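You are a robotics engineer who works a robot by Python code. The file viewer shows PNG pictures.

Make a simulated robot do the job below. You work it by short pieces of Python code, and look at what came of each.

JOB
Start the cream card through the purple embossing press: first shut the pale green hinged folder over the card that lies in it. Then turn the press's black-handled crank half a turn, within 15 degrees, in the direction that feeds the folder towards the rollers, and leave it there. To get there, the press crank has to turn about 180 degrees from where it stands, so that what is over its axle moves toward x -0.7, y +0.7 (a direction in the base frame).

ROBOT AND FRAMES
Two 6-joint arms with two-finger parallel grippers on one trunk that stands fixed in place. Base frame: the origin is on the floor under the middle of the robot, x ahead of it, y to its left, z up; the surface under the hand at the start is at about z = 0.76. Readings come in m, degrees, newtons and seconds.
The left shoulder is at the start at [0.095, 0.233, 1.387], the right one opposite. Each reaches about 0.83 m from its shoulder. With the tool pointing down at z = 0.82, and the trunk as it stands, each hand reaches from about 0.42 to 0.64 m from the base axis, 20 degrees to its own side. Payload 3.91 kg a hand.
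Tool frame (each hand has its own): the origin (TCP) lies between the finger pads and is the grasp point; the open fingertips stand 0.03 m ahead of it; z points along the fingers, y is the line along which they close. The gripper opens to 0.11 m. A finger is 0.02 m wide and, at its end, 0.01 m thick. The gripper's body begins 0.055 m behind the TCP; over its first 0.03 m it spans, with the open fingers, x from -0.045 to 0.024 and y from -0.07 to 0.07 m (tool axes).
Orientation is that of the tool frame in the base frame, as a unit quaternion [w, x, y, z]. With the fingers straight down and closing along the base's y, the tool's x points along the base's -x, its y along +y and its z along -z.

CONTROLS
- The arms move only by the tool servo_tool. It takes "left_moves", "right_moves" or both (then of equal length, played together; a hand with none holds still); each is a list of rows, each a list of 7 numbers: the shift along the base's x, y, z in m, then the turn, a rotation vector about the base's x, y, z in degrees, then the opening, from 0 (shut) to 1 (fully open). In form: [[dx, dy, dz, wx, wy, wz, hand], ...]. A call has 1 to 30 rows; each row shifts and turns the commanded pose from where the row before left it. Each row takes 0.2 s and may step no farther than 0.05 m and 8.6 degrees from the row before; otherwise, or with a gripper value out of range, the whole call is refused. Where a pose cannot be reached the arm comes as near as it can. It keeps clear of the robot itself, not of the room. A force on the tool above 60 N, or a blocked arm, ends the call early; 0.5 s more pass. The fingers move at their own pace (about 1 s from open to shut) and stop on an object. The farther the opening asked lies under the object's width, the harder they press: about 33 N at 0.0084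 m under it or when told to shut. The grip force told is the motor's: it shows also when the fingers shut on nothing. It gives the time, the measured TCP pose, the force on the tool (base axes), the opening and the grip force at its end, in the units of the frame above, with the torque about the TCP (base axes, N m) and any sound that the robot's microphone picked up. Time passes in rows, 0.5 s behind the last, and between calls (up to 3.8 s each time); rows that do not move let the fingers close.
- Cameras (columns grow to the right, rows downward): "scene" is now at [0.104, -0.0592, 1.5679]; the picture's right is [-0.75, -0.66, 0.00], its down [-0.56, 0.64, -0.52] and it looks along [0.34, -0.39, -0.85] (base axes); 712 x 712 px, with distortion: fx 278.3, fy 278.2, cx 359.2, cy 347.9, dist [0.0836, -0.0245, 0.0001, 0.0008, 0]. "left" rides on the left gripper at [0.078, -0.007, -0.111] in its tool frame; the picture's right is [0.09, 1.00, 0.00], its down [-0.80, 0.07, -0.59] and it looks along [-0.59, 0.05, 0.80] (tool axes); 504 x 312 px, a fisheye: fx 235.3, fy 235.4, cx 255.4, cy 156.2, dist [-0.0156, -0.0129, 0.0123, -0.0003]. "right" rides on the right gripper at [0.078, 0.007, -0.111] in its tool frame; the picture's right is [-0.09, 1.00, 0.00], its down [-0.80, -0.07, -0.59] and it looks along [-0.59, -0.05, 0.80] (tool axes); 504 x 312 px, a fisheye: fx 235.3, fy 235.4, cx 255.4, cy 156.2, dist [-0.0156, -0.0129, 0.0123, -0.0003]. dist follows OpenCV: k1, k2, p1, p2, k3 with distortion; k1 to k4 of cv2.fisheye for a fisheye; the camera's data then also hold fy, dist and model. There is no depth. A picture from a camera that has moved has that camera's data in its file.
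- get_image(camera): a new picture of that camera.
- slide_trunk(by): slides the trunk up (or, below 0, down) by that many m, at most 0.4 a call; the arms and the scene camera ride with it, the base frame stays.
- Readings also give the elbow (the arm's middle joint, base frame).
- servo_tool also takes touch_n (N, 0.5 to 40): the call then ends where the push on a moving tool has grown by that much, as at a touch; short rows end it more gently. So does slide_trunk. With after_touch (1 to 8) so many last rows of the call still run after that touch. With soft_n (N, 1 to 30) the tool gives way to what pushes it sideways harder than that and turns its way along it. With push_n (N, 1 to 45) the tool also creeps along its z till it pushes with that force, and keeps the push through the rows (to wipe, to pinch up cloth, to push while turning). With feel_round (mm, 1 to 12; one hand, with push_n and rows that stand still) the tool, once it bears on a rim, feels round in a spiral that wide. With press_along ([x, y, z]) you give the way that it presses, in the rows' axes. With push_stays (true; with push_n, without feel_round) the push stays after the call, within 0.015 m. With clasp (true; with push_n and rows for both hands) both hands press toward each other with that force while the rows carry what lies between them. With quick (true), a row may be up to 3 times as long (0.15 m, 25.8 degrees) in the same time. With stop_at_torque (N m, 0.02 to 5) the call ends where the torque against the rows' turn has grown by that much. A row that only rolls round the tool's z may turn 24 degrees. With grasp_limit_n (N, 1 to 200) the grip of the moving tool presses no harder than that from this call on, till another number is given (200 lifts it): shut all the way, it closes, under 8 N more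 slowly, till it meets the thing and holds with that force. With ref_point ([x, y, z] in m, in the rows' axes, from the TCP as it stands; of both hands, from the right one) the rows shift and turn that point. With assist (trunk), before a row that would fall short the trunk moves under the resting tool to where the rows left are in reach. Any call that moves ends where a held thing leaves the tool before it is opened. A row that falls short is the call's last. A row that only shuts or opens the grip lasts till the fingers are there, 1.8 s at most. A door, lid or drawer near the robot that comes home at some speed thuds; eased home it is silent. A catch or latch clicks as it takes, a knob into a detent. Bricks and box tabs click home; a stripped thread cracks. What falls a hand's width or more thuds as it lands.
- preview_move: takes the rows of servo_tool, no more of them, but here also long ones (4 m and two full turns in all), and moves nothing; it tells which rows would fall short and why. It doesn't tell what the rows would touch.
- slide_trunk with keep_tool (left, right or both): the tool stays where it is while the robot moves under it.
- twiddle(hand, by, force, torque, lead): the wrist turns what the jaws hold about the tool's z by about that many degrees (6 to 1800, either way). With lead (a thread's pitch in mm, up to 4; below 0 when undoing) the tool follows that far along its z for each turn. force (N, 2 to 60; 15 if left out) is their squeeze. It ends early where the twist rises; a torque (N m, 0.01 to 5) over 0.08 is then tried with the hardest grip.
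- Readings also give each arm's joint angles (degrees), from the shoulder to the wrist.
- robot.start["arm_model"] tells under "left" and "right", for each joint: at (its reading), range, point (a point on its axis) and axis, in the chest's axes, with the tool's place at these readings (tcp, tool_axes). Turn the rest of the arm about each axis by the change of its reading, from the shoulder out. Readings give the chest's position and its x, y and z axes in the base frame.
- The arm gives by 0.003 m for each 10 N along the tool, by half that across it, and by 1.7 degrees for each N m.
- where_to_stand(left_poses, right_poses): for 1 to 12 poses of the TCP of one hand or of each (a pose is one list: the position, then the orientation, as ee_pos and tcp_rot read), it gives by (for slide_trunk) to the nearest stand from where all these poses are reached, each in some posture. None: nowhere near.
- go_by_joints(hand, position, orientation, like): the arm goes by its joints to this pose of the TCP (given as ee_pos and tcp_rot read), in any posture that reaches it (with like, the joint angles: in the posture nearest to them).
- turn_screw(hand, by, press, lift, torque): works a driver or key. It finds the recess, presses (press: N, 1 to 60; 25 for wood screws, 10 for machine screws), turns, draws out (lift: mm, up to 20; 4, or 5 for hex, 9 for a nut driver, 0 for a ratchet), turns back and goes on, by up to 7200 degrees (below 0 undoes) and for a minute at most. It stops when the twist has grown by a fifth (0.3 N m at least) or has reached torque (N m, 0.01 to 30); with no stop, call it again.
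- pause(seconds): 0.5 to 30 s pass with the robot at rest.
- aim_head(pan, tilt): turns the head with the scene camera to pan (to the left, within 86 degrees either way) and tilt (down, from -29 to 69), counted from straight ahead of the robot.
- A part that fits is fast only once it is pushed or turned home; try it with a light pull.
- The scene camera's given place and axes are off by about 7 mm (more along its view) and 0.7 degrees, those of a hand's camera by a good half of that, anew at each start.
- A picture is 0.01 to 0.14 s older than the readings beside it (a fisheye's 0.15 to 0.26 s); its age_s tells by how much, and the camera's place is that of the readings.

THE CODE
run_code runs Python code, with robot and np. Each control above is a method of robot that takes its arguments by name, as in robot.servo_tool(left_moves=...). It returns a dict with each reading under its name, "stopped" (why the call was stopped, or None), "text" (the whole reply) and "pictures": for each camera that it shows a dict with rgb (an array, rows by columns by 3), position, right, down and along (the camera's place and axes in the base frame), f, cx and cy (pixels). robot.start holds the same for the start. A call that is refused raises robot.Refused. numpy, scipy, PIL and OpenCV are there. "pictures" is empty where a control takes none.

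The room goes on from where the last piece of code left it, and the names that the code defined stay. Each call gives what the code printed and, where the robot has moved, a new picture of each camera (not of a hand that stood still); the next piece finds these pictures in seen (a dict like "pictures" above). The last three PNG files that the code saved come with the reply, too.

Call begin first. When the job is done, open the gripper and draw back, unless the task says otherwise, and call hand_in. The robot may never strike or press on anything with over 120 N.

Request:
begin()

```text
The code runs in /workdir/runs/start0.
clock: 0.0
left_ee_pos: [0.5954, -0.0655, 1.0953]
left_tcp_rot: [0.0, -0.001, 1.0, 0.0]
left_force: [0.4, 0.1, 0.2]
left_wrist_torque: [0.0, 0.02, -0.03]
left_gripper_width: 0.1099
left_grasp_force: 0.0
left_joint angles: [57.8, -21.4, 0.0, 55.0, -6.1, -110.2, 27.7]
left_elbow: [0.3453, 0.0695, 1.2062]
right_ee_pos: [0.3615, -0.4858, 1.1814]
right_tcp_rot: [-0.001, 0.0, 1.0, 0.001]
right_force: [0.5, -0.3, 0.6]
right_wrist_torque: [0.0, 0.0, 0.02]
right_gripper_width: 0.1099
right_grasp_force: 0.1
right_joint angles: [-17.4, 109.2, 0.0, 116.4, 100.1, -66.1, 22.8]
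right_elbow: [0.1018, -0.5674, 1.4875]
trunk travel left (down, up): [-0.874, 0.066]
chest position: [0.0056, -0.0023, 1.3782]
chest axes: [[1.0, 0.0, -0.0037], [0.0, 1.0, 0.0029], [0.0037, -0.0029, 1.0]]
head pan, tilt: [-48.6, 58.3]
at 0 s; pictures: scene, right, left
```

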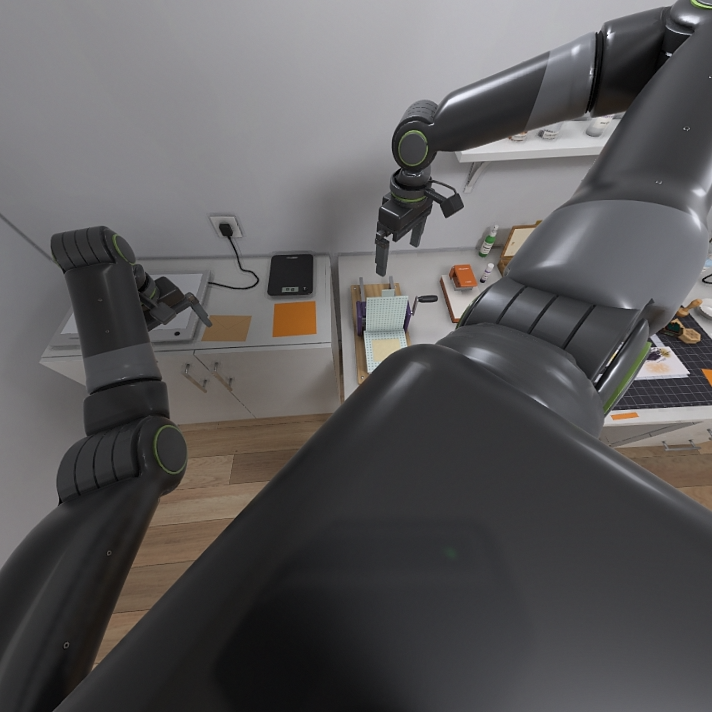

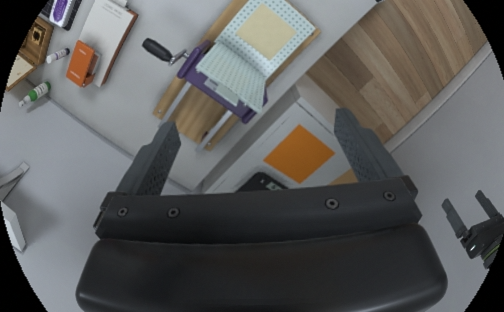

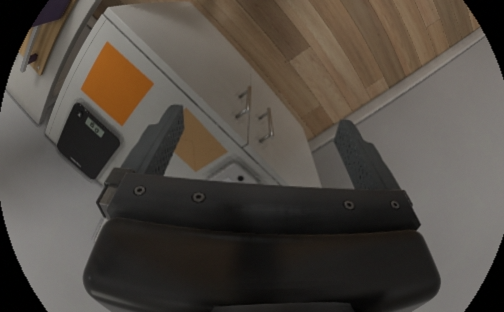

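```python
import cv2, json
from PIL import Image
S=robot.start
print(S.keys())
for k,v in S['pictures'].items():
    print(k,{a:(b if a!='rgb' else b.shape) for a,b in v.items()})
print(S['arm_model'])
def crop(p,x0,y0,x1,y1,s,name):
    im=Image.fromarray(p['rgb'][y0:y1,x0:x1]).resize(((x1-x0)*s,(y1-y0)*s),Image.BICUBIC); im.save(name)
crop(S['pictures']['scene'],330,250,480,400,6,'a.png')
crop(S['pictures']['right'],120,0,340,170,5,'b.png')
```

```text
dict_keys(['stopped', 'text', 'clock', 'left_ee_pos', 'left_tcp_rot', 'left_force', 'left_wrist_torque', 'left_gripper_width', 'left_grasp_force', 'left_joint angles', 'left_elbow', 'right_ee_pos', 'right_tcp_rot', 'right_force', 'right_wrist_torque', 'right_gripper_width', 'right_grasp_force', 'right_joint angles', 'right_elbow', 'trunk travel left (down, up)', 'chest position', 'chest axes', 'head pan, tilt', 'pictures', 'arm_model'])
scene {'position': array([ 0.104 , -0.0592,  1.5679]), 'right': array([-0.7504, -0.661 ,  0.0009]), 'down': array([-0.5642,  0.6399, -0.5218]), 'along': array([ 0.3443, -0.3921, -0.8531]), 'f': 278.3, 'cx': 359.2, 'cy': 347.9, 'fy': 278.2, 'dist': array([ 0.0836, -0.0245,  0.0001,  0.0008,  0.    ]), 'model': 'radial', 'age_s': 0.046, 'rgb': (712, 712, 3)}
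right {'position': array([ 0.2828, -0.4773,  1.2919]), 'right': array([8.770e-02, 9.961e-01, 9.000e-04]), 'down': array([ 0.8015, -0.0711,  0.5938]), 'along': array([ 0.5915, -0.0514, -0.8046]), 'f': 235.3, 'cx': 255.4, 'cy': 156.2, 'fy': 235.4, 'dist': array([-0.0156, -0.0129,  0.0123, -0.0003]), 'model': 'fisheye', 'age_s': 0.186, 'rgb': (312, 504, 3)}
left {'position': array([ 0.5189, -0.073 ,  1.2081]), 'right': array([-8.860e-02,  9.961e-01,  2.000e-04]), 'down': array([0.801 , 0.0711, 0.5945]), 'along': array([ 0.592 ,  0.0528, -0.8041]), 'f': 235.3, 'cx': 255.4, 'cy': 156.2, 'fy': 235.4, 'dist': array([-0.0156, -0.0129,  0.0123, -0.0003]), 'model': 'fisheye', 'age_s': 0.209, 'rgb': (312, 504, 3)}
{'left': {'at': [57.76, -21.4, 0.0, 55.04, -6.13, -110.22, 27.7], 'range': [[-66.0, 170.0], [-23.0, 147.0], [0.0, 0.0], [2.0, 144.0], [-164.0, 164.0], [-115.0, 115.0], [-172.0, 172.0]], 'point': [[0.0749, 0.169, 0.0], [0.0895, 0.237, 0.0077], [0.1618, 0.1887, -0.0512], [0.3412, 0.0718, -0.172], [0.4234, 0.0264, -0.1578], [0.5869, -0.059, -0.0883], [0.5872, -0.0593, -0.1433]], 'axis': [[0.0009, -0.9696, -0.2446], [0.5304, -0.2069, 0.8221], [0.0, 0.0, 0.0], [-0.4942, -0.8634, 0.1016], [-0.8294, 0.4333, -0.3527], [-0.4636, -0.886, 0.0017], [-0.0059, 0.005, 1.0]], 'slides': [False, False, False, False, False, False, False], 'tcp': [0.588, -0.06, -0.2783], 'tool_axes': [[-1.0, -0.0014, -0.0059], [-0.0014, 1.0, -0.005], [0.0059, -0.005, -1.0]]}, 'right': {'at': [-17.42, 109.2, 0.0, 116.38, 100.06, -66.07, 22.82], 'range': [[-66.0, 170.0], [-23.0, 147.0], [0.0, 0.0], [2.0, 144.0], [-164.0, 164.0], [-115.0, 115.0], [-172.0, 172.0]], 'point': [[0.0749, -0.161, 0.0009], [0.0697, -0.2308, 0.0019], [0.0723, -0.33, 0.0363], [0.0973, -0.5629, 0.1109], [0.1846, -0.5477, 0.0769], [0.3512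, -0.4782, -0.0024], [0.3516, -0.4785, -0.0574]], 'axis': [[-0.0009, -0.9682, 0.2502], [-0.9552, 0.0749, 0.2863], [0.0, 0.0, 0.0], [0.295, 0.3202, 0.9002], [0.8449, 0.3526, -0.4023], [0.3878, -0.9217, 0.0068], [0.0061, -0.0048, -1.0]], 'slides': [False, False, False, False, False, False, False], 'tcp': [0.3524, -0.4791, -0.1924], 'tool_axes': [[-1.0, -0.0001, -0.0061], [-0.0001, 1.0, -0.0048], [0.0061, -0.0048, -1.0]]}}
at 0 s; pictures: a.png, b.png
```

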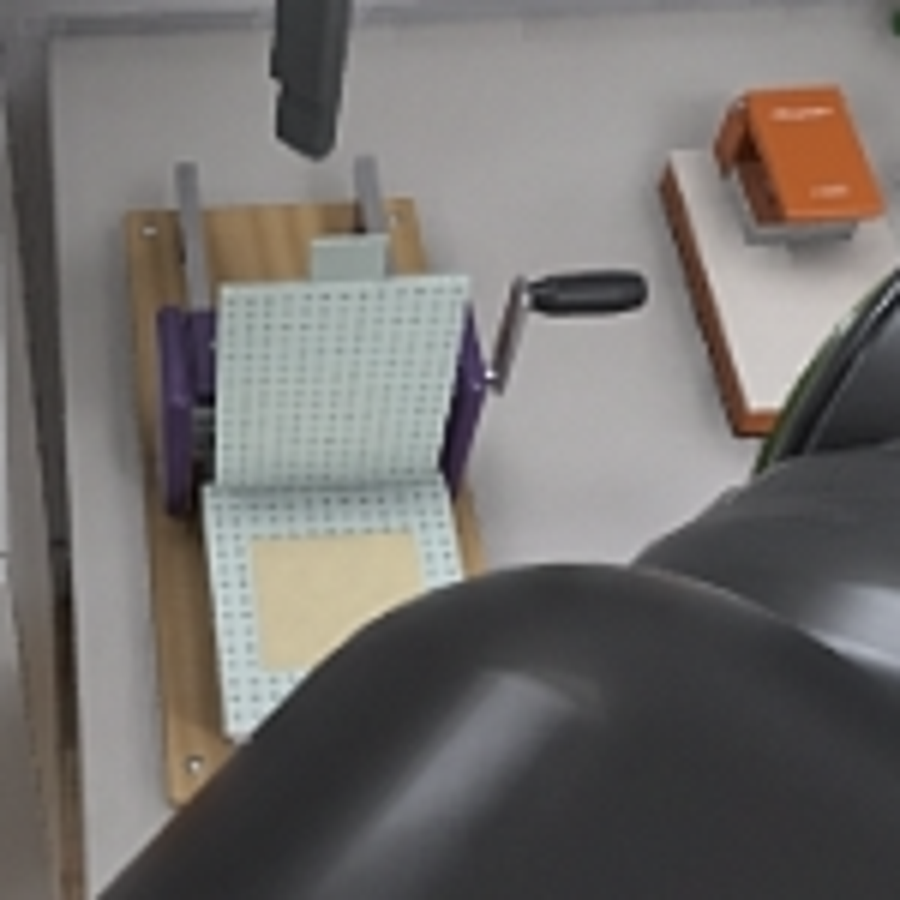

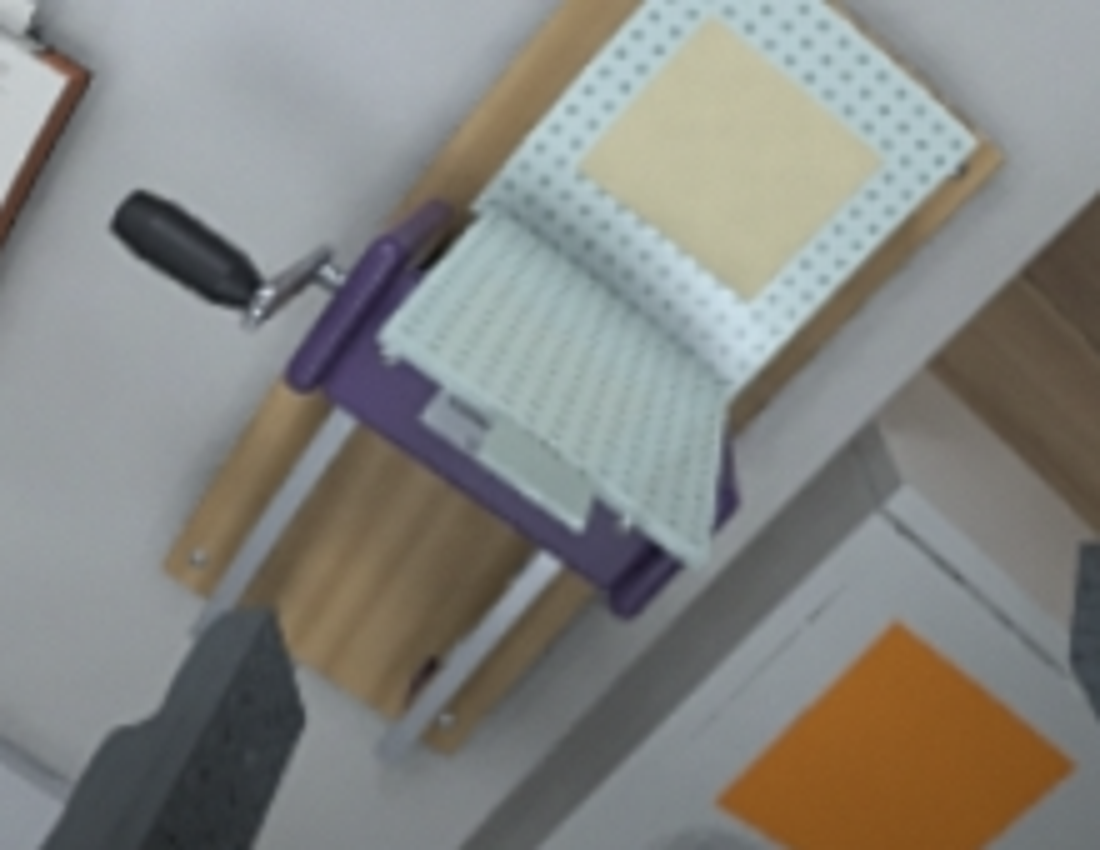

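```python
from scipy.spatial.transform import Rotation as R
def Kd(p): return np.array([[p['f'],0,p['cx']],[0,p['fy'],p['cy']],[0,0,1.]]), np.array(p['dist'],float)
def Rc(p): return np.stack([p['right'],p['down'],p['along']],1)
def ray(p,u,v):
    K,d=Kd(p); pt=np.array([[[u,v]]],float)
    n=(cv2.fisheye.undistortPoints(pt,K,d) if p['model']=='fisheye' else cv2.undistortPoints(pt,K,d))[0,0]
    r=Rc(p)@np.array([n[0],n[1],1]); return np.array(p['position']), r/np.linalg.norm(r)
def proj(p,X):
    K,d=Kd(p); X=np.atleast_2d(np.array(X,float)); Xc=(X-p['position'])@Rc(p)
    if p['model']=='fisheye':
        o,_=cv2.fisheye.projectPoints(Xc.reshape(-1,1,3),np.zeros(3),np.zeros(3),K,d)
    else: o,_=cv2.projectPoints(Xc.reshape(-1,1,3),np.zeros(3),np.zeros(3),K,d)
    return o.reshape(-1,2)
def tri(*obs):
    A=np.zeros((3,3));b=np.zeros(3);rs=[]
    for p,u,v in obs:
        o,r=ray(p,u,v);M=np.eye(3)-np.outer(r,r);A+=M;b+=M@o;rs.append((o,M))
    X=np.linalg.solve(A,b); return X,[round(float(np.linalg.norm(M@(X-o))),4) for o,M in rs]
def onz(p,u,v,z):
    o,r=ray(p,u,v); return o+r*(z-o[2])/r[2]
np.set_printoptions(precision=4,suppress=True)
ps,pr=S['pictures']['scene'],S['pictures']['right']
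def a(u,v): return (ps,330+(u+.5)/6-.5,250+(v+.5)/6-.5)
def b(u,v): return (pr,120+(u+.5)/5-.5,0+(v+.5)/5-.5)
pts={'lidTL':(a(222,285),b(710,560)),'lidTR':(a(470,277),b(380,340)),
'hingeL':(a(210,487),b(735,385)),'hingeR':(a(443,480),b(478,210)),
'tabL':(a(312,238),b(582,530)),'tabR':(a(388,235),b(478,458)),
'handle_end':(a(648,290),b(122,208)),'handle_root':(a(528,295),b(255,298)),
'axle':(a(492,378),b(325,265)),
'cardL':(a(248,540),b(750,300)),'cardR':(a(415,532),b(580,168)),'cardNL':(a(265,670),b(885,160)),
'baseNL':(a(228,738),b(978,145)),
'screwL':(a(150,231),b(447,718)),'screwR':(a(393,217),b(198,558)),
'railL':(a(186,163),b(388,760))}
for k,v in pts.items(): print(k,*tri(*v))
```

```text
lidTL [ 0.4445 -0.4811  0.9594] [0.0022, 0.0022]
lidTR [ 0.3642 -0.5743  0.947 ] [0.0018, 0.0018]
hingeL [ 0.4332 -0.4656  0.8175] [0.0038, 0.0038]
hingeR [ 0.3475 -0.5642  0.8018] [0.0023, 0.0023]
tabL [ 0.4207 -0.517   0.9801] [0.0015, 0.0015]
tabR [ 0.3959 -0.5439  0.978 ] [0.0016, 0.0016]
handle_end [ 0.3099 -0.6742  0.8938] [0.0037, 0.0037]
handle_root [ 0.3556 -0.6321  0.8907] [0.0041, 0.0041]
axle [ 0.3593 -0.6247  0.8247] [0.0048, 0.0048]
cardL [ 0.398  -0.4565  0.8111] [0.0037, 0.0037]
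cardR [ 0.3342 -0.5194  0.813 ] [0.0027, 0.0027]
cardNL [ 0.3394 -0.3992  0.8154] [0.0029, 0.0029]
baseNL [ 0.3325 -0.3598  0.8076] [0.0012, 0.0012]
screwL [ 0.6392 -0.6424  0.7323] [0.0026, 0.0026]
screwR [ 0.5258 -0.768   0.7241] [0.0054, 0.0054]
railL [ 0.6281 -0.6649  0.7852] [0.0017, 0.0017]
at 0 s; pictures: none, as the robot has not moved
```

```python
def q2R(q): return R.from_quat([q[1],q[2],q[3],q[0]])
def R2q(r):
    q=r.as_quat(); return [q[3],q[0],q[1],q[2]]
last=S
def state(): 
    global last
    last=robot.pause(seconds=0.5); return last
def pose(h='right',r=None):
    r=r or last
    return np.array(r[h+'_ee_pos']), q2R(r[h+'_tcp_rot'])
R0=R.from_matrix(np.diag([-1.,1,-1]))
def Rz(d): return R.from_euler('z',d,degrees=True)
def rows_to(p0,r0,p1,r1,g,step=0.03,ang=6,n=None):
    dp=np.array(p1)-p0; w=(r1*r0.inv()).as_rotvec(degrees=True)
    n=n or max(1,int(np.ceil(max(np.linalg.norm(dp)/step,np.linalg.norm(w)/ang))))
    return [list(dp/n)+list(w/n)+[g] for _ in range(n)]
def show(r,h='right'):
    print('stopped',r['stopped'],'| pos',np.array(r[h+'_ee_pos']),'q',np.array(r[h+'_tcp_rot']),'F',r[h+'_force'],'T',r[h+'_wrist_torque'],'w',r[h+'_gripper_width'],'gf',r[h+'_grasp_force'],'\n  J',r[h+'_joint angles'],'elbow',r[h+'_elbow'])
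def go(p1,r1,g,h='right',step=0.03,ang=6,prev=False,**kw):
    global last
    p0,r0=pose(h)
    rows=rows_to(p0,r0,p1,r1,g,step,ang)
    if prev:
        o=robot.preview_move(**{h+'_moves':rows[:30]}); print(o['text']); return o
    for i in range(0,len(rows),30):
        last=robot.servo_tool(**{h+'_moves':rows[i:i+30]},**kw)
        if last['stopped']: break
    show(last,h); return last
views={}
def snap(name,cam='right'):
    o=robot.get_image(camera=cam); views[name]=o['pictures'][cam]; return views[name]
views['r0']=pr; views['s0']=ps
o=go([0.36,-0.47,1.10],Rz(-45)*R0,1,prev=True)
# rough location of surroundings
for nm,(u,v) in {'tableFrontL':(345,405),'tableBackL':(339,256),'tableBackR':(480,250),'tableFrontR':(610,425)}.items(): print(nm,onz(ps,u,v,0.76))
```

```text
every row is in reach
tableFrontL [ 0.3288 -0.2508  0.76  ]
tableBackL [ 0.7944 -0.7152  0.76  ]
tableBackR [ 0.3683 -1.13    0.76  ]
tableFrontR [-0.2602 -0.7034  0.76  ]
at 0 s; pictures: scene
```

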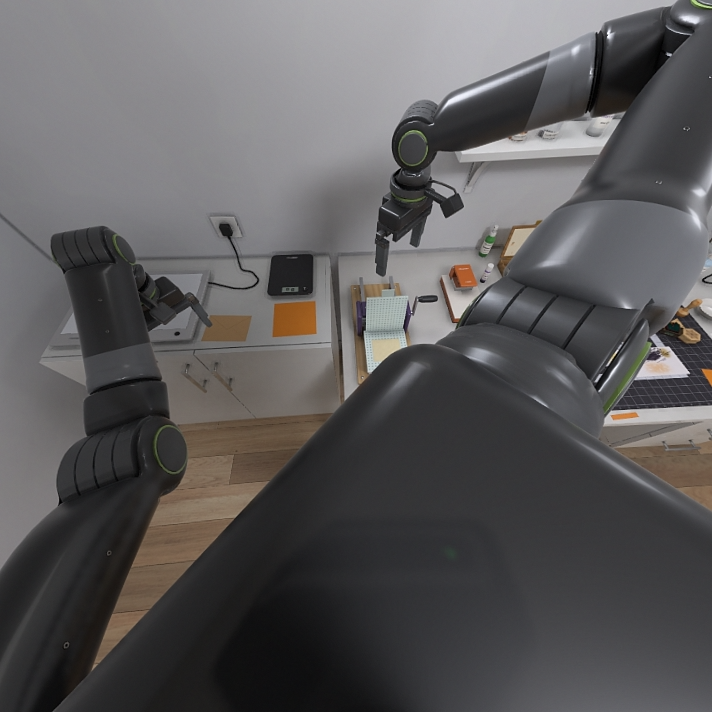

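```python
go([0.36,-0.47,1.10],Rz(-45)*R0,1)
p=snap('r1')
def big(p,name,s=3,box=None):
    x0,y0,x1,y1=box or (0,0,p['rgb'].shape[1],p['rgb'].shape[0]); crop(p,x0,y0,x1,y1,s,name)
big(p,'a.png')
```

```text
stopped None | pos [ 0.3554 -0.4696  1.1017] q [-0.001  0.381  0.925  0.001] F [0.3, -0.7, -0.5] T [0.01, 0.01, 0.02] w 0.1099 gf 0.0 
  J [-5.6, 75.7, 0.0, 118.1, 74.7, -91.8, 70.7] elbow [0.0831, -0.5738, 1.2908]
at 3 s; pictures: scene, right, a.png
```

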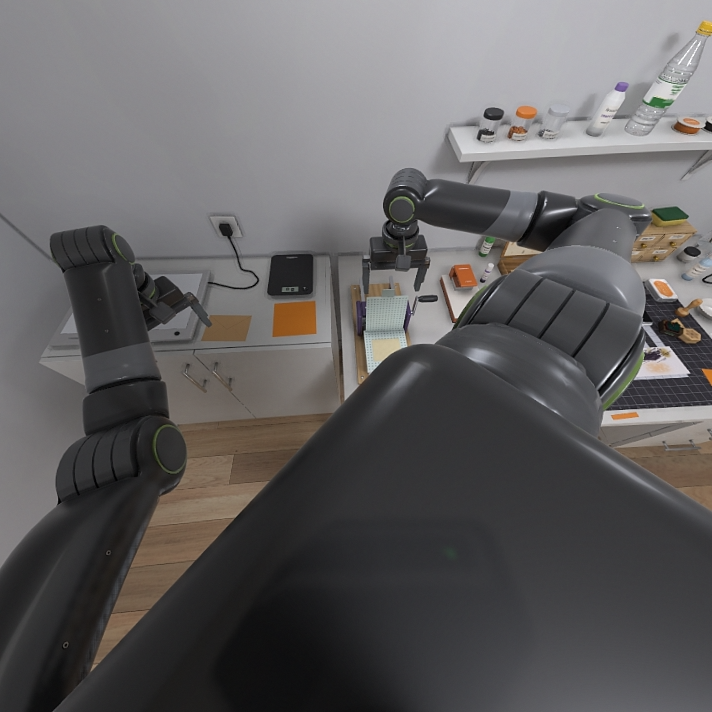

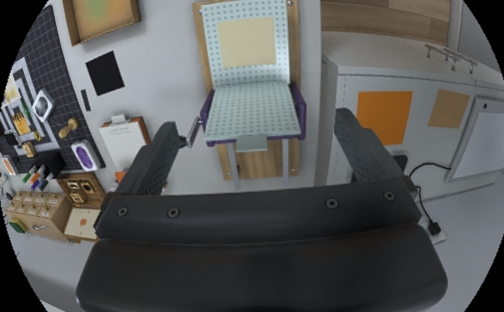

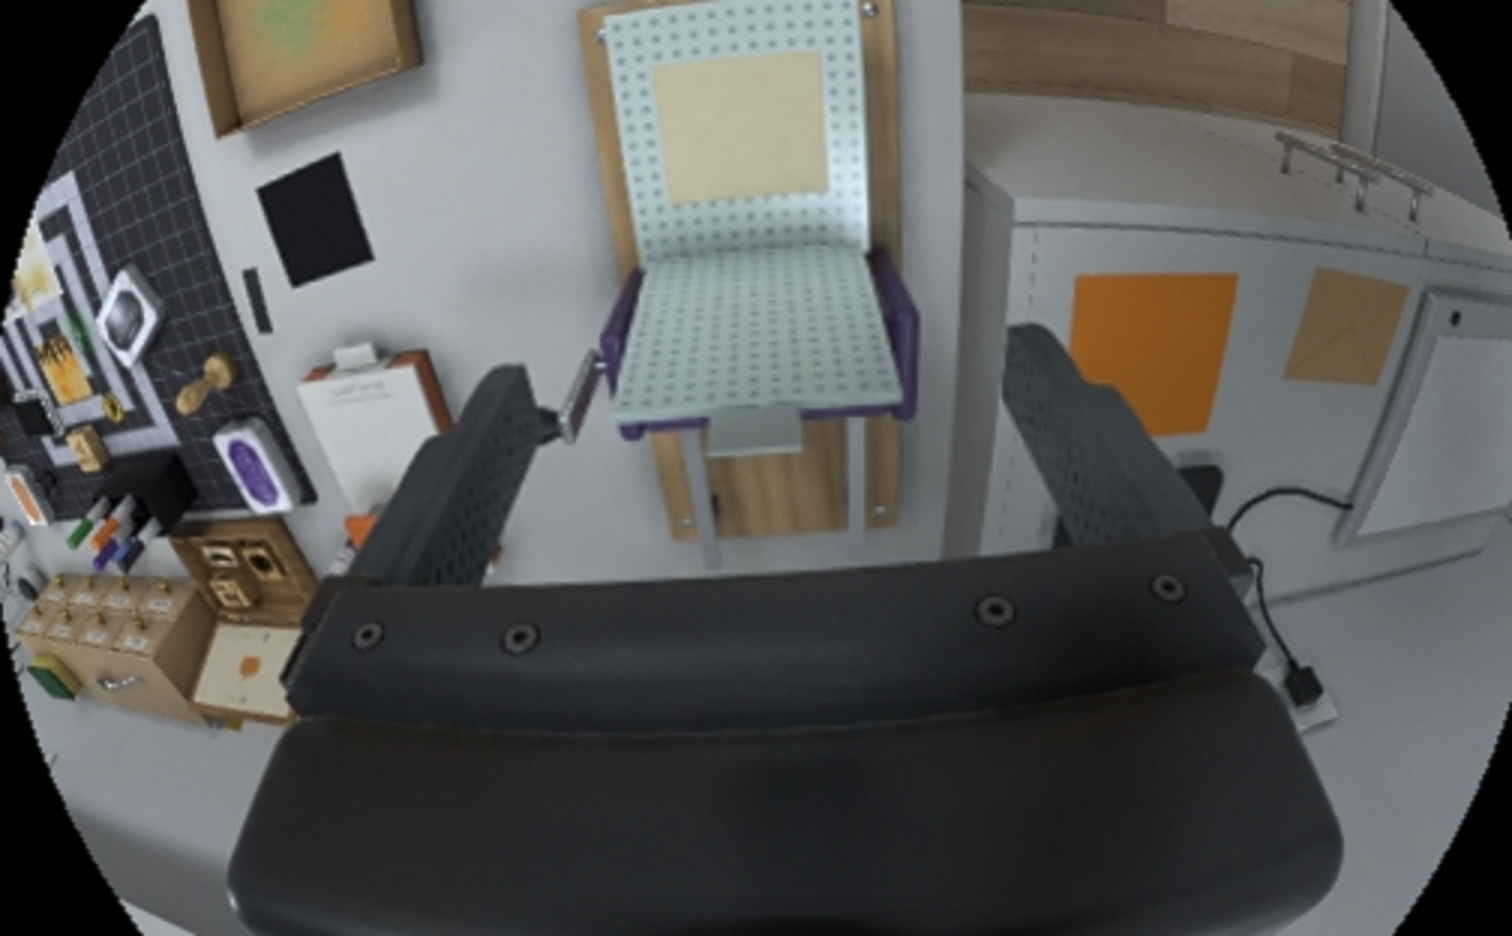

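```python
go([0.30,-0.58,1.07],Rz(45)*R0,1)
p=snap('r2'); big(p,'a.png')
go([0.27,-0.60,0.99],Rz(45)*R0,1)
p=snap('r3'); big(p,'b.png')
```

```text
stopped None | pos [ 0.3019 -0.5812  1.0676] q [ 0.001 -0.379  0.925  0.003] F [-0.3, 0.5, 1.0] T [-0.05, 0.02, -0.01] w 0.1099 gf 0.1 
  J [-41.3, 103.9, 0.0, 103.1, 97.3, -47.1, -40.0] elbow [0.0821, -0.5799, 1.4544]
stopped None | pos [ 0.2689 -0.5993  0.9923] q [ 0.003 -0.383  0.924 -0.002] F [-0.6, 0.8, -0.2] T [0.0, 0.01, -0.04] w 0.1099 gf 0.0 
  J [-31.6, 79.9, 0.0, 97.5, 77.8, -60.2, -45.1] elbow [0.0125, -0.5752, 1.3301]
at 8 s; pictures: scene, right, a.png, b.png
```

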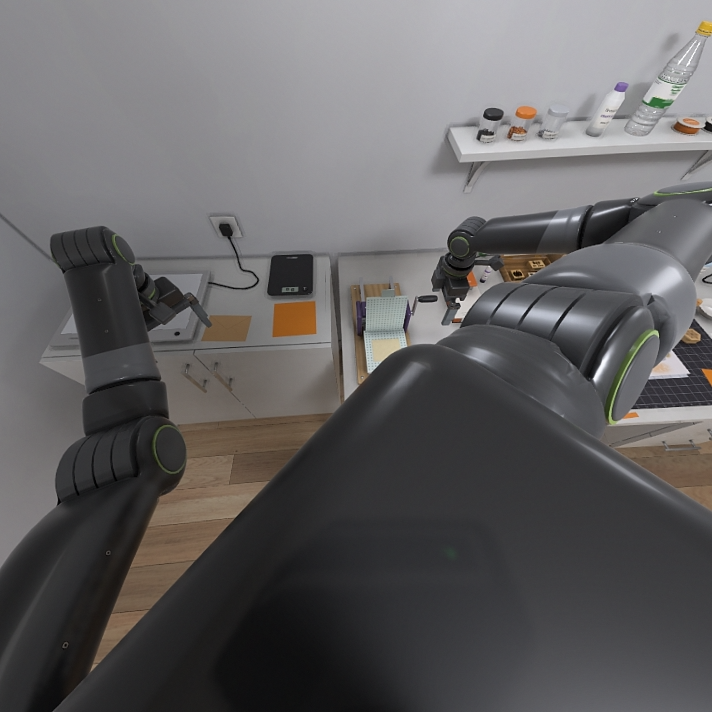

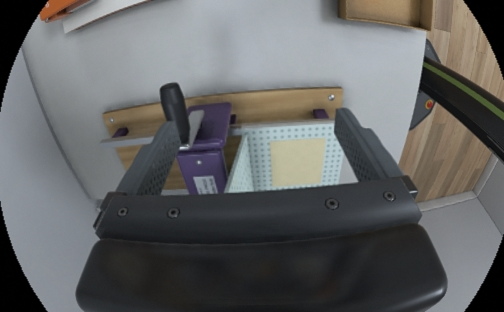

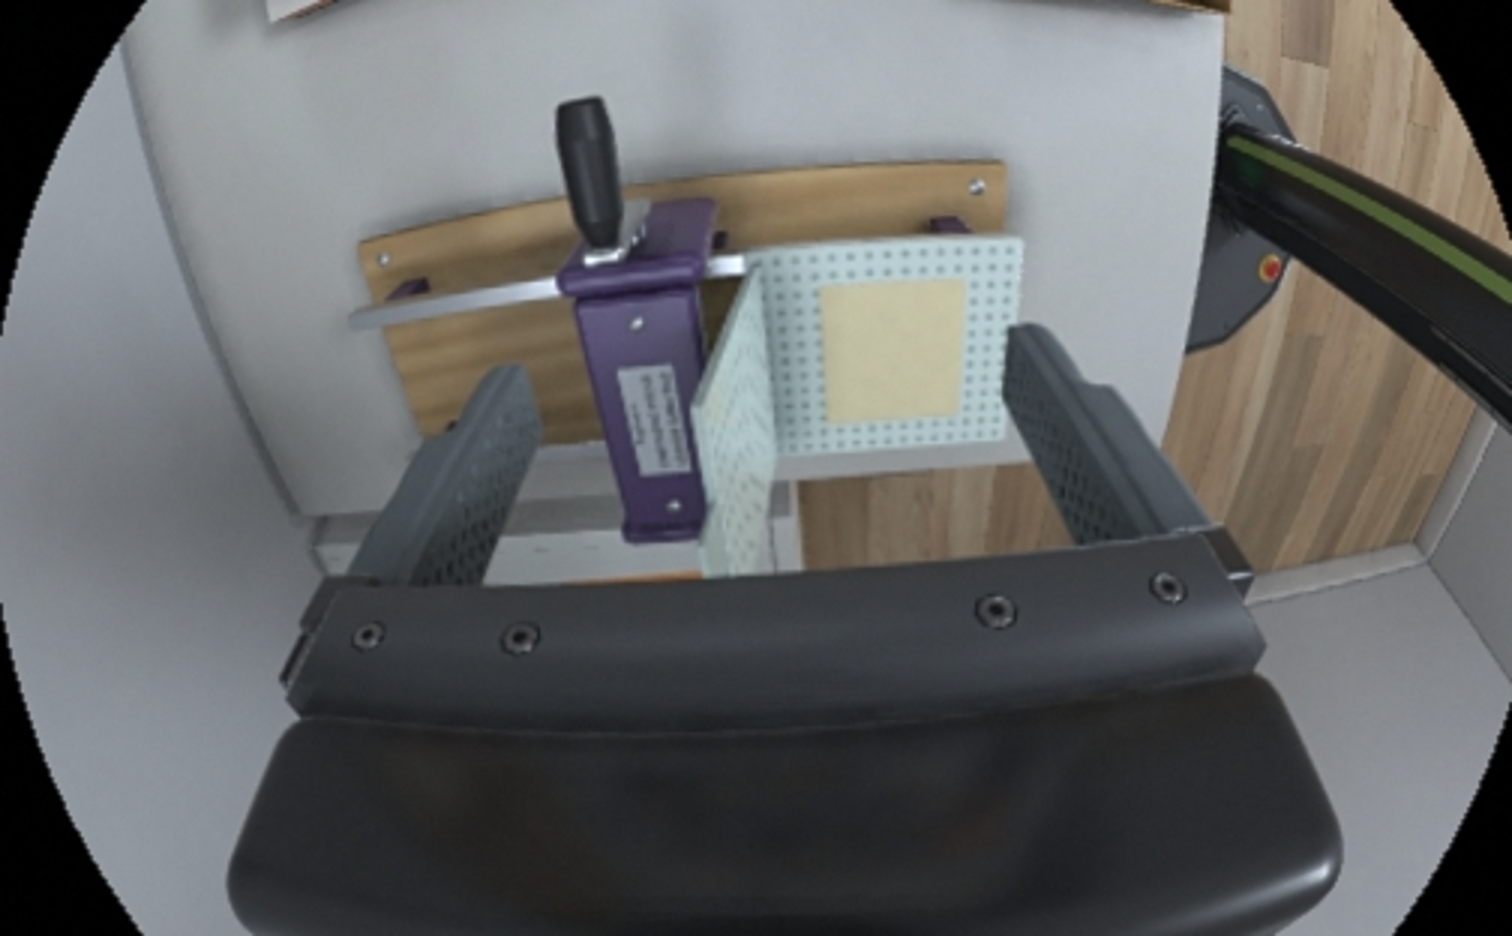

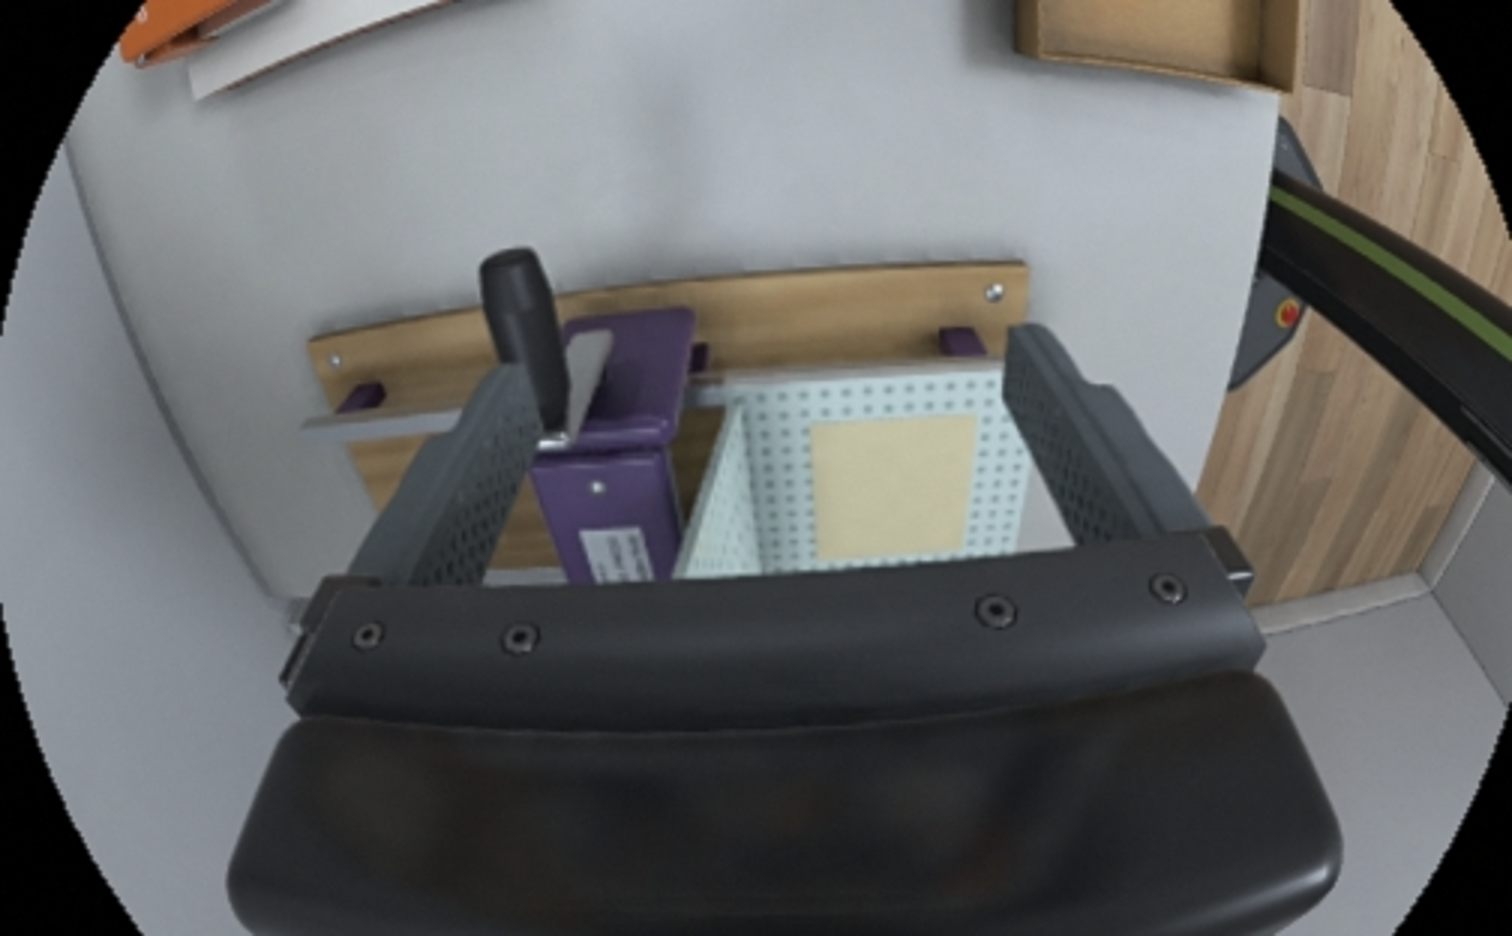

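```python
p=views['r2']
im=Image.fromarray(p['rgb'][110:170,190:245]).resize((55*14,60*14),Image.LANCZOS).rotate(90,expand=True); im.save('a.png')
big(views['r2'],'b.png',6,(110,20,350,200))
big(views['r1'],'c.png',6,(170,0,320,200))
```

```text
at 8 s; pictures: a.png, b.png, c.png
```

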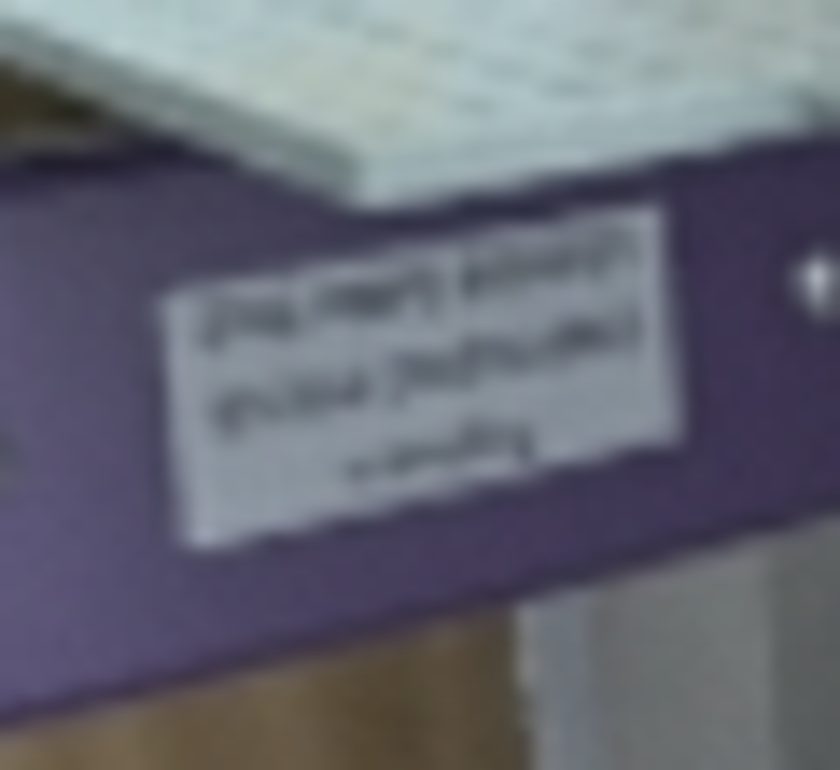

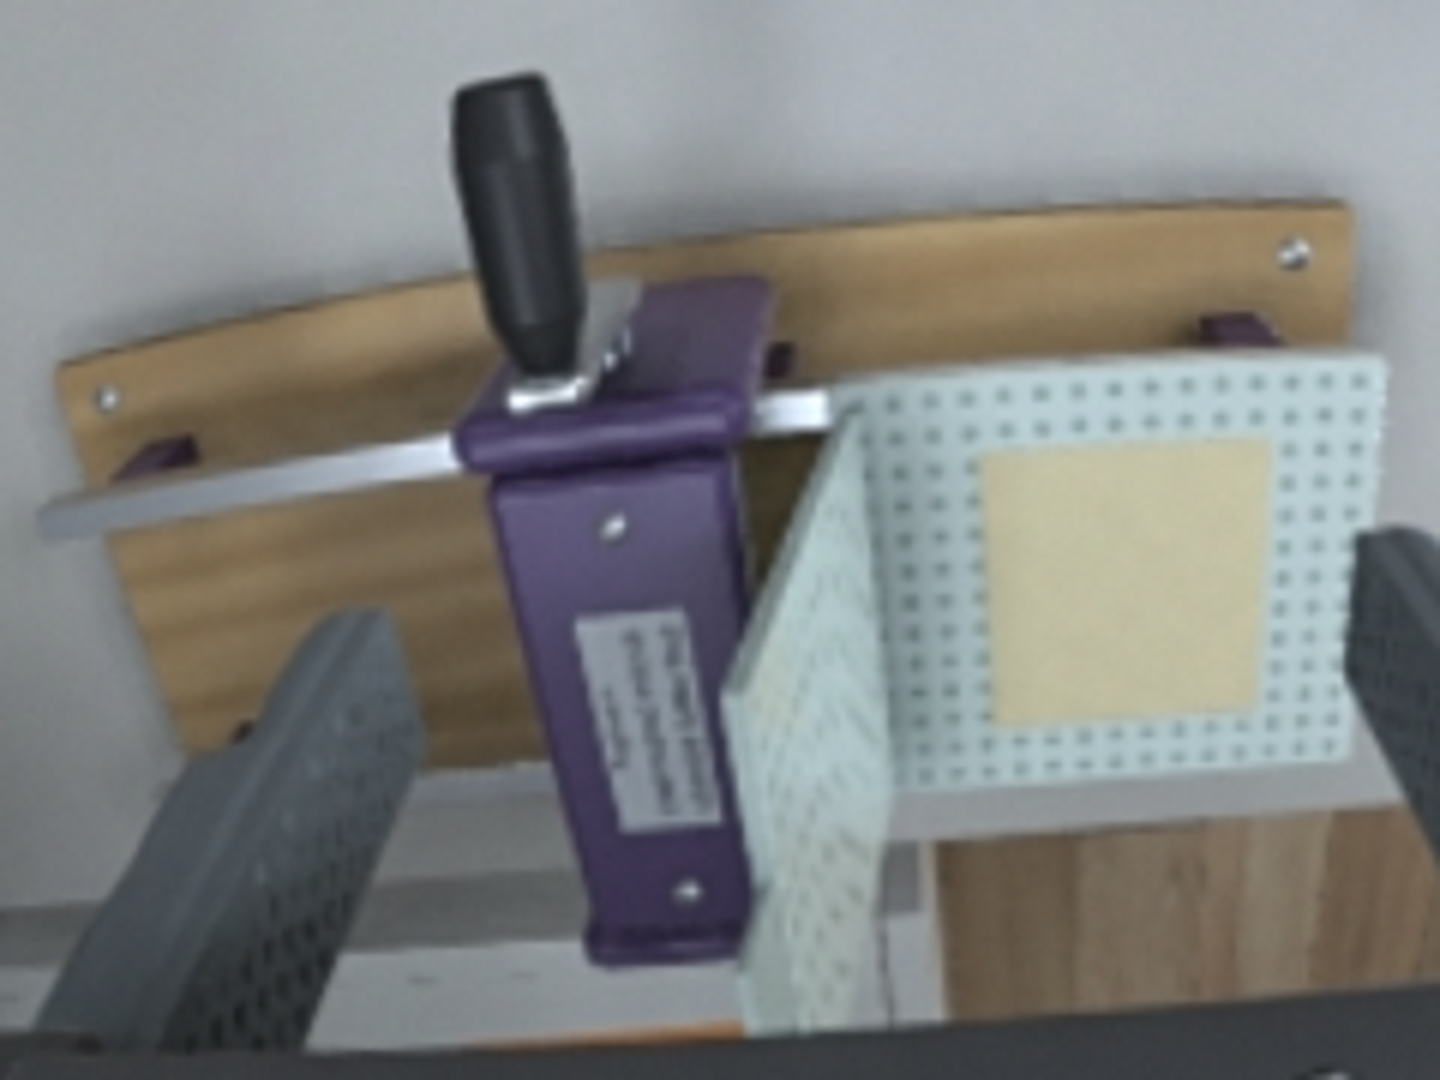

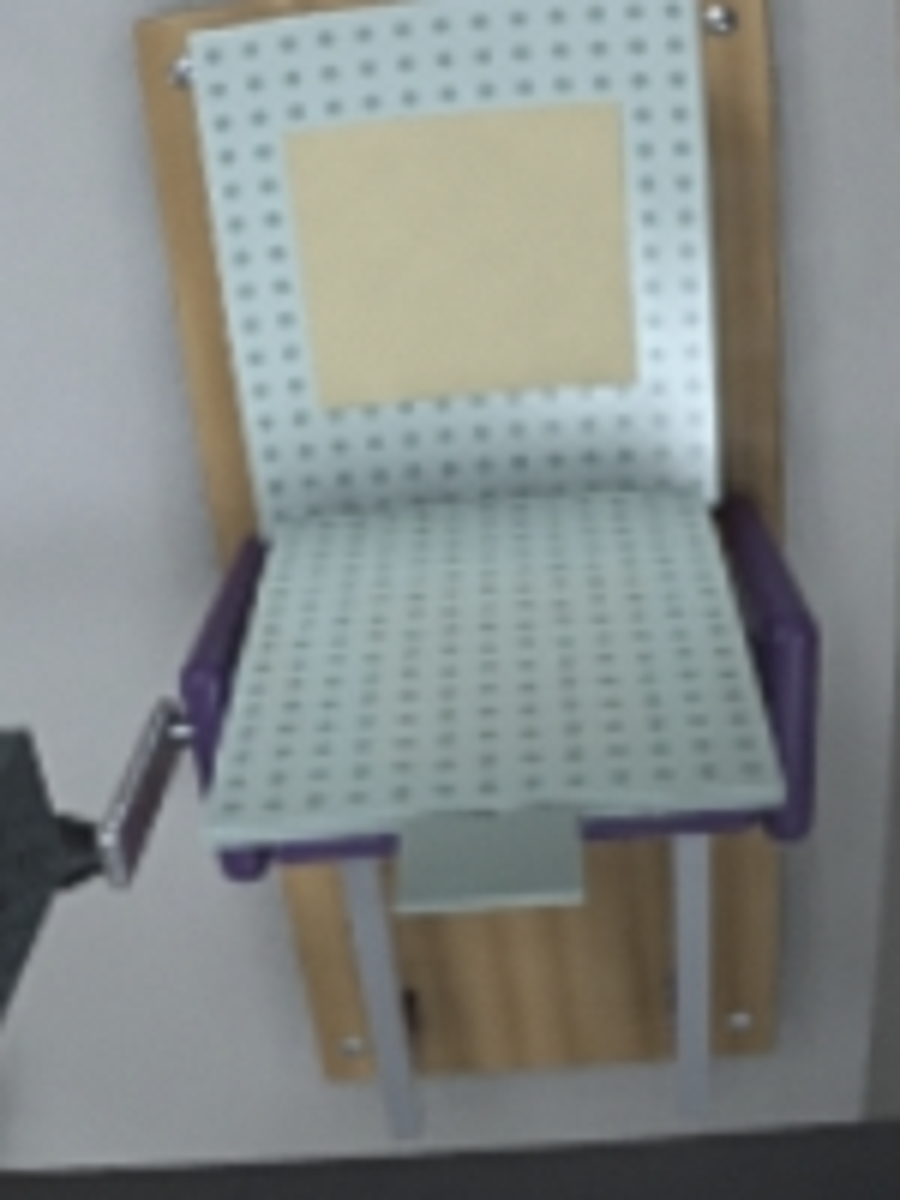

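```python
def mk(name,x0,y0,s):
    return lambda u,v:(views[name],x0+(u+.5)/s-.5,y0+(v+.5)/s-.5)
c1=mk('r1',170,0,6); c2=mk('r2',110,20,6); c3=mk('r3',0,0,3)
fv=np.array([np.cos(np.radians(-45)),np.sin(np.radians(-45)),0]); sv=np.array([-np.sqrt(.5),-np.sqrt(.5),0]); zv=np.array([0,0,1.])
def L(X): X=np.array(X); return np.array([X@fv,X@sv,X[2]])
def W(l): return l[0]*fv+l[1]*sv+l[2]*zv
pts={'lidTL':(c1(785,800),b(710,560)),'lidTR':(c1(210,835),b(380,340),c2(735,695)),
'hingeL':(c1(712,497),b(735,385),c2(892,790)),'hingeR':(c1(268,522),b(478,210),c2(855,400),c3(742,400)),
'tabL':(c1(582,903),b(582,530)),'tabR':(c1(397,912),b(478,458)),
'handle_end':(b(122,208),c2(497,85),c3(506,260)),'handle_root':(b(255,298),c1(98,850),c2(545,372)),
'axle':(b(325,265),c1(172,732)),
'cardL':(b(750,300),c1(637,383),c2(995,727),c3(818,559)),'cardR':(b(580,168),c1(322,408),c2(980,455),c3(810,424)),
'cardNL':(b(885,160),c1(622,101),c2(1258,711)),'cardNR':(b(712,16),c1(285,133),c2(1272,438),c3(977,414)),
'baseNL':(b(978,145),c2(1348,755)),'baseNR':(c1(190,35),c2(1385,357)),
'screwL':(b(447,718),c1(740,1020)),'screwR':(b(198,558),c1(351,1047),c2(106,398),c3(335,360)),
'screwNR':(c1(182,71),c2(1294,253),c3(994,292)),'screwNL':(c1(720,18),b(960,172)),
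'topscrewR':(c2(613,525),c3(598,487),b(392,358)),'topscrewL':(c2(688,890),b(627,522))}
P={}
for k,v in pts.items():
    X,e=tri(*v); P[k]=X; print(k,X,L(X),e)
```

```text
lidTL [ 0.4353 -0.481   0.9751] [0.6479 0.0324 0.9751] [0.0006, 0.0006]
lidTR [ 0.3558 -0.5677  0.967 ] [0.653  0.1498 0.967 ] [0.0016, 0.0025, 0.0009]
hingeL [ 0.427  -0.4677  0.8298] [0.6326 0.0288 0.8298] [0.0013, 0.0016, 0.0004]
hingeR [ 0.3376 -0.5559  0.8346] [0.6318 0.1544 0.8346] [0.0032, 0.0047, 0.001, 0.0014]
tabL [ 0.4114 -0.5151  0.9966] [0.6551 0.0733 0.9966] [0.0004, 0.0004]
tabR [ 0.3875 -0.5408  0.994 ] [0.6564 0.1083 0.994 ] [0.0009, 0.0009]
handle_end [ 0.3056 -0.6673  0.9124] [0.6879 0.2557 0.9124] [0.0002, 0.0004, 0.0003]
handle_root [ 0.3467 -0.6254  0.9127] [0.6874 0.1971 0.9127] [0.0014, 0.0023, 0.0011]
axle [ 0.3495 -0.6172  0.8537] [0.6836 0.1893 0.8537] [0.0009, 0.0009]
cardL [ 0.3907 -0.4581  0.8282] [0.6002 0.0477 0.8282] [0.0004, 0.001, 0.0004, 0.0009]
cardR [ 0.3294 -0.5193  0.8278] [0.6001 0.1343 0.8278] [0.0009, 0.0019, 0.0002, 0.0011]
cardNL [ 0.3349 -0.401   0.8275] [0.5203 0.0467 0.8275] [0.0012, 0.0013, 0.0004]
cardNR [ 0.273  -0.4632  0.8281] [0.5205 0.1345 0.8281] [0.0012, 0.0019, 0.0003, 0.001]
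baseNL [ 0.3285 -0.3641  0.825 ] [0.4898 0.0252 0.825 ] [0.0011, 0.0011]
baseNR [ 0.2336 -0.4555  0.8251] [0.4873 0.1569 0.8251] [0.0007, 0.0007]
screwL [ 0.6165 -0.6331  0.7628] [0.8837 0.0117 0.7628] [0.0002, 0.0002]
screwR [ 0.4985 -0.7434  0.7736] [0.8782 0.1732 0.7736] [0.0009, 0.0028, 0.0012, 0.0013]
screwNR [ 0.2303 -0.4738  0.7697] [0.4979 0.1722 0.7697] [0.0025, 0.0008, 0.0017]
screwNL [ 0.3446 -0.36    0.7752] [0.4982 0.0109 0.7752] [0.0026, 0.0026]
topscrewR [ 0.3847 -0.5905  0.88  ] [0.6896 0.1455 0.88  ] [0.0015, 0.0007, 0.0008]
topscrewL [ 0.462  -0.5128  0.8791] [0.6892 0.0359 0.8791] [0.0004, 0.0004]
at 8 s; pictures: none, as the robot has not moved
```

```python
H=np.array([0.634,0.091,0.830]); RT=0.168
def u_(t): t=np.radians(t); return np.array([-np.cos(t),0,np.sin(t)])
def n_(t): t=np.radians(t); return np.array([np.sin(t),0,np.cos(t)])
def Rtool(phi):
    z=-W(u_(phi)); x=sv; y=np.cross(z,x); return R.from_matrix(np.stack([x,y,z],1))
def lidpose(th,phi,d=0.014,off=0.010):
    T=H+RT*u_(th); C=T-d*u_(phi)+off*n_(phi); return W(C+0.03*u_(phi)),Rtool(phi)
def path_rows(poses,g,h='right',start=None):
    p0,r0=start or pose(h); rows=[]
    for p1,r1 in poses:
        rows.append(list(p1-p0)+list((r1*r0.inv()).as_rotvec(degrees=True))+[g]); p0,r0=p1,r1
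    return rows
go([0.27,-0.60,1.07],Rz(45)*R0,1)
go(W([0.657,0.091,1.06]),Rtool(90),0.45)
p=snap('r4'); big(p,'a.png',5,(130,0,380,200))
def phi_of(th): return 40+th*50/90 if th<90 else 90
ps_=[lidpose(th,phi_of(th)) for th in [98,90,80,70,60,50,40,30,20,10,0,-3]]
print(robot.preview_move(right_moves=path_rows(ps_,0.22))['text'])
```

```text
stopped None | pos [ 0.2691 -0.603   1.04  ] q [-0.001 -0.384  0.923 -0.001] F [0.1, 0.3, -0.1] T [0.02, -0.02, -0.02] w 0.1099 gf 0.0 
  J [-51.9, 106.4, 0.0, 100.8, 100.9, -36.7, -45.5] elbow [0.0877, -0.5752, 1.4622]
stopped None | pos [ 0.4018 -0.5284  1.0626] q [-0.002 -0.383  0.924  0.001] F [0.4, -0.3, -0.5] T [0.01, 0.02, 0.01] w 0.0495 gf 0.0 
  J [2.0, 65.5, 0.0, 99.6, 66.0, -95.9, -35.9] elbow [0.1055, -0.5533, 1.2334]
every row is in reach
at 11 s; pictures: scene, right, a.png
```

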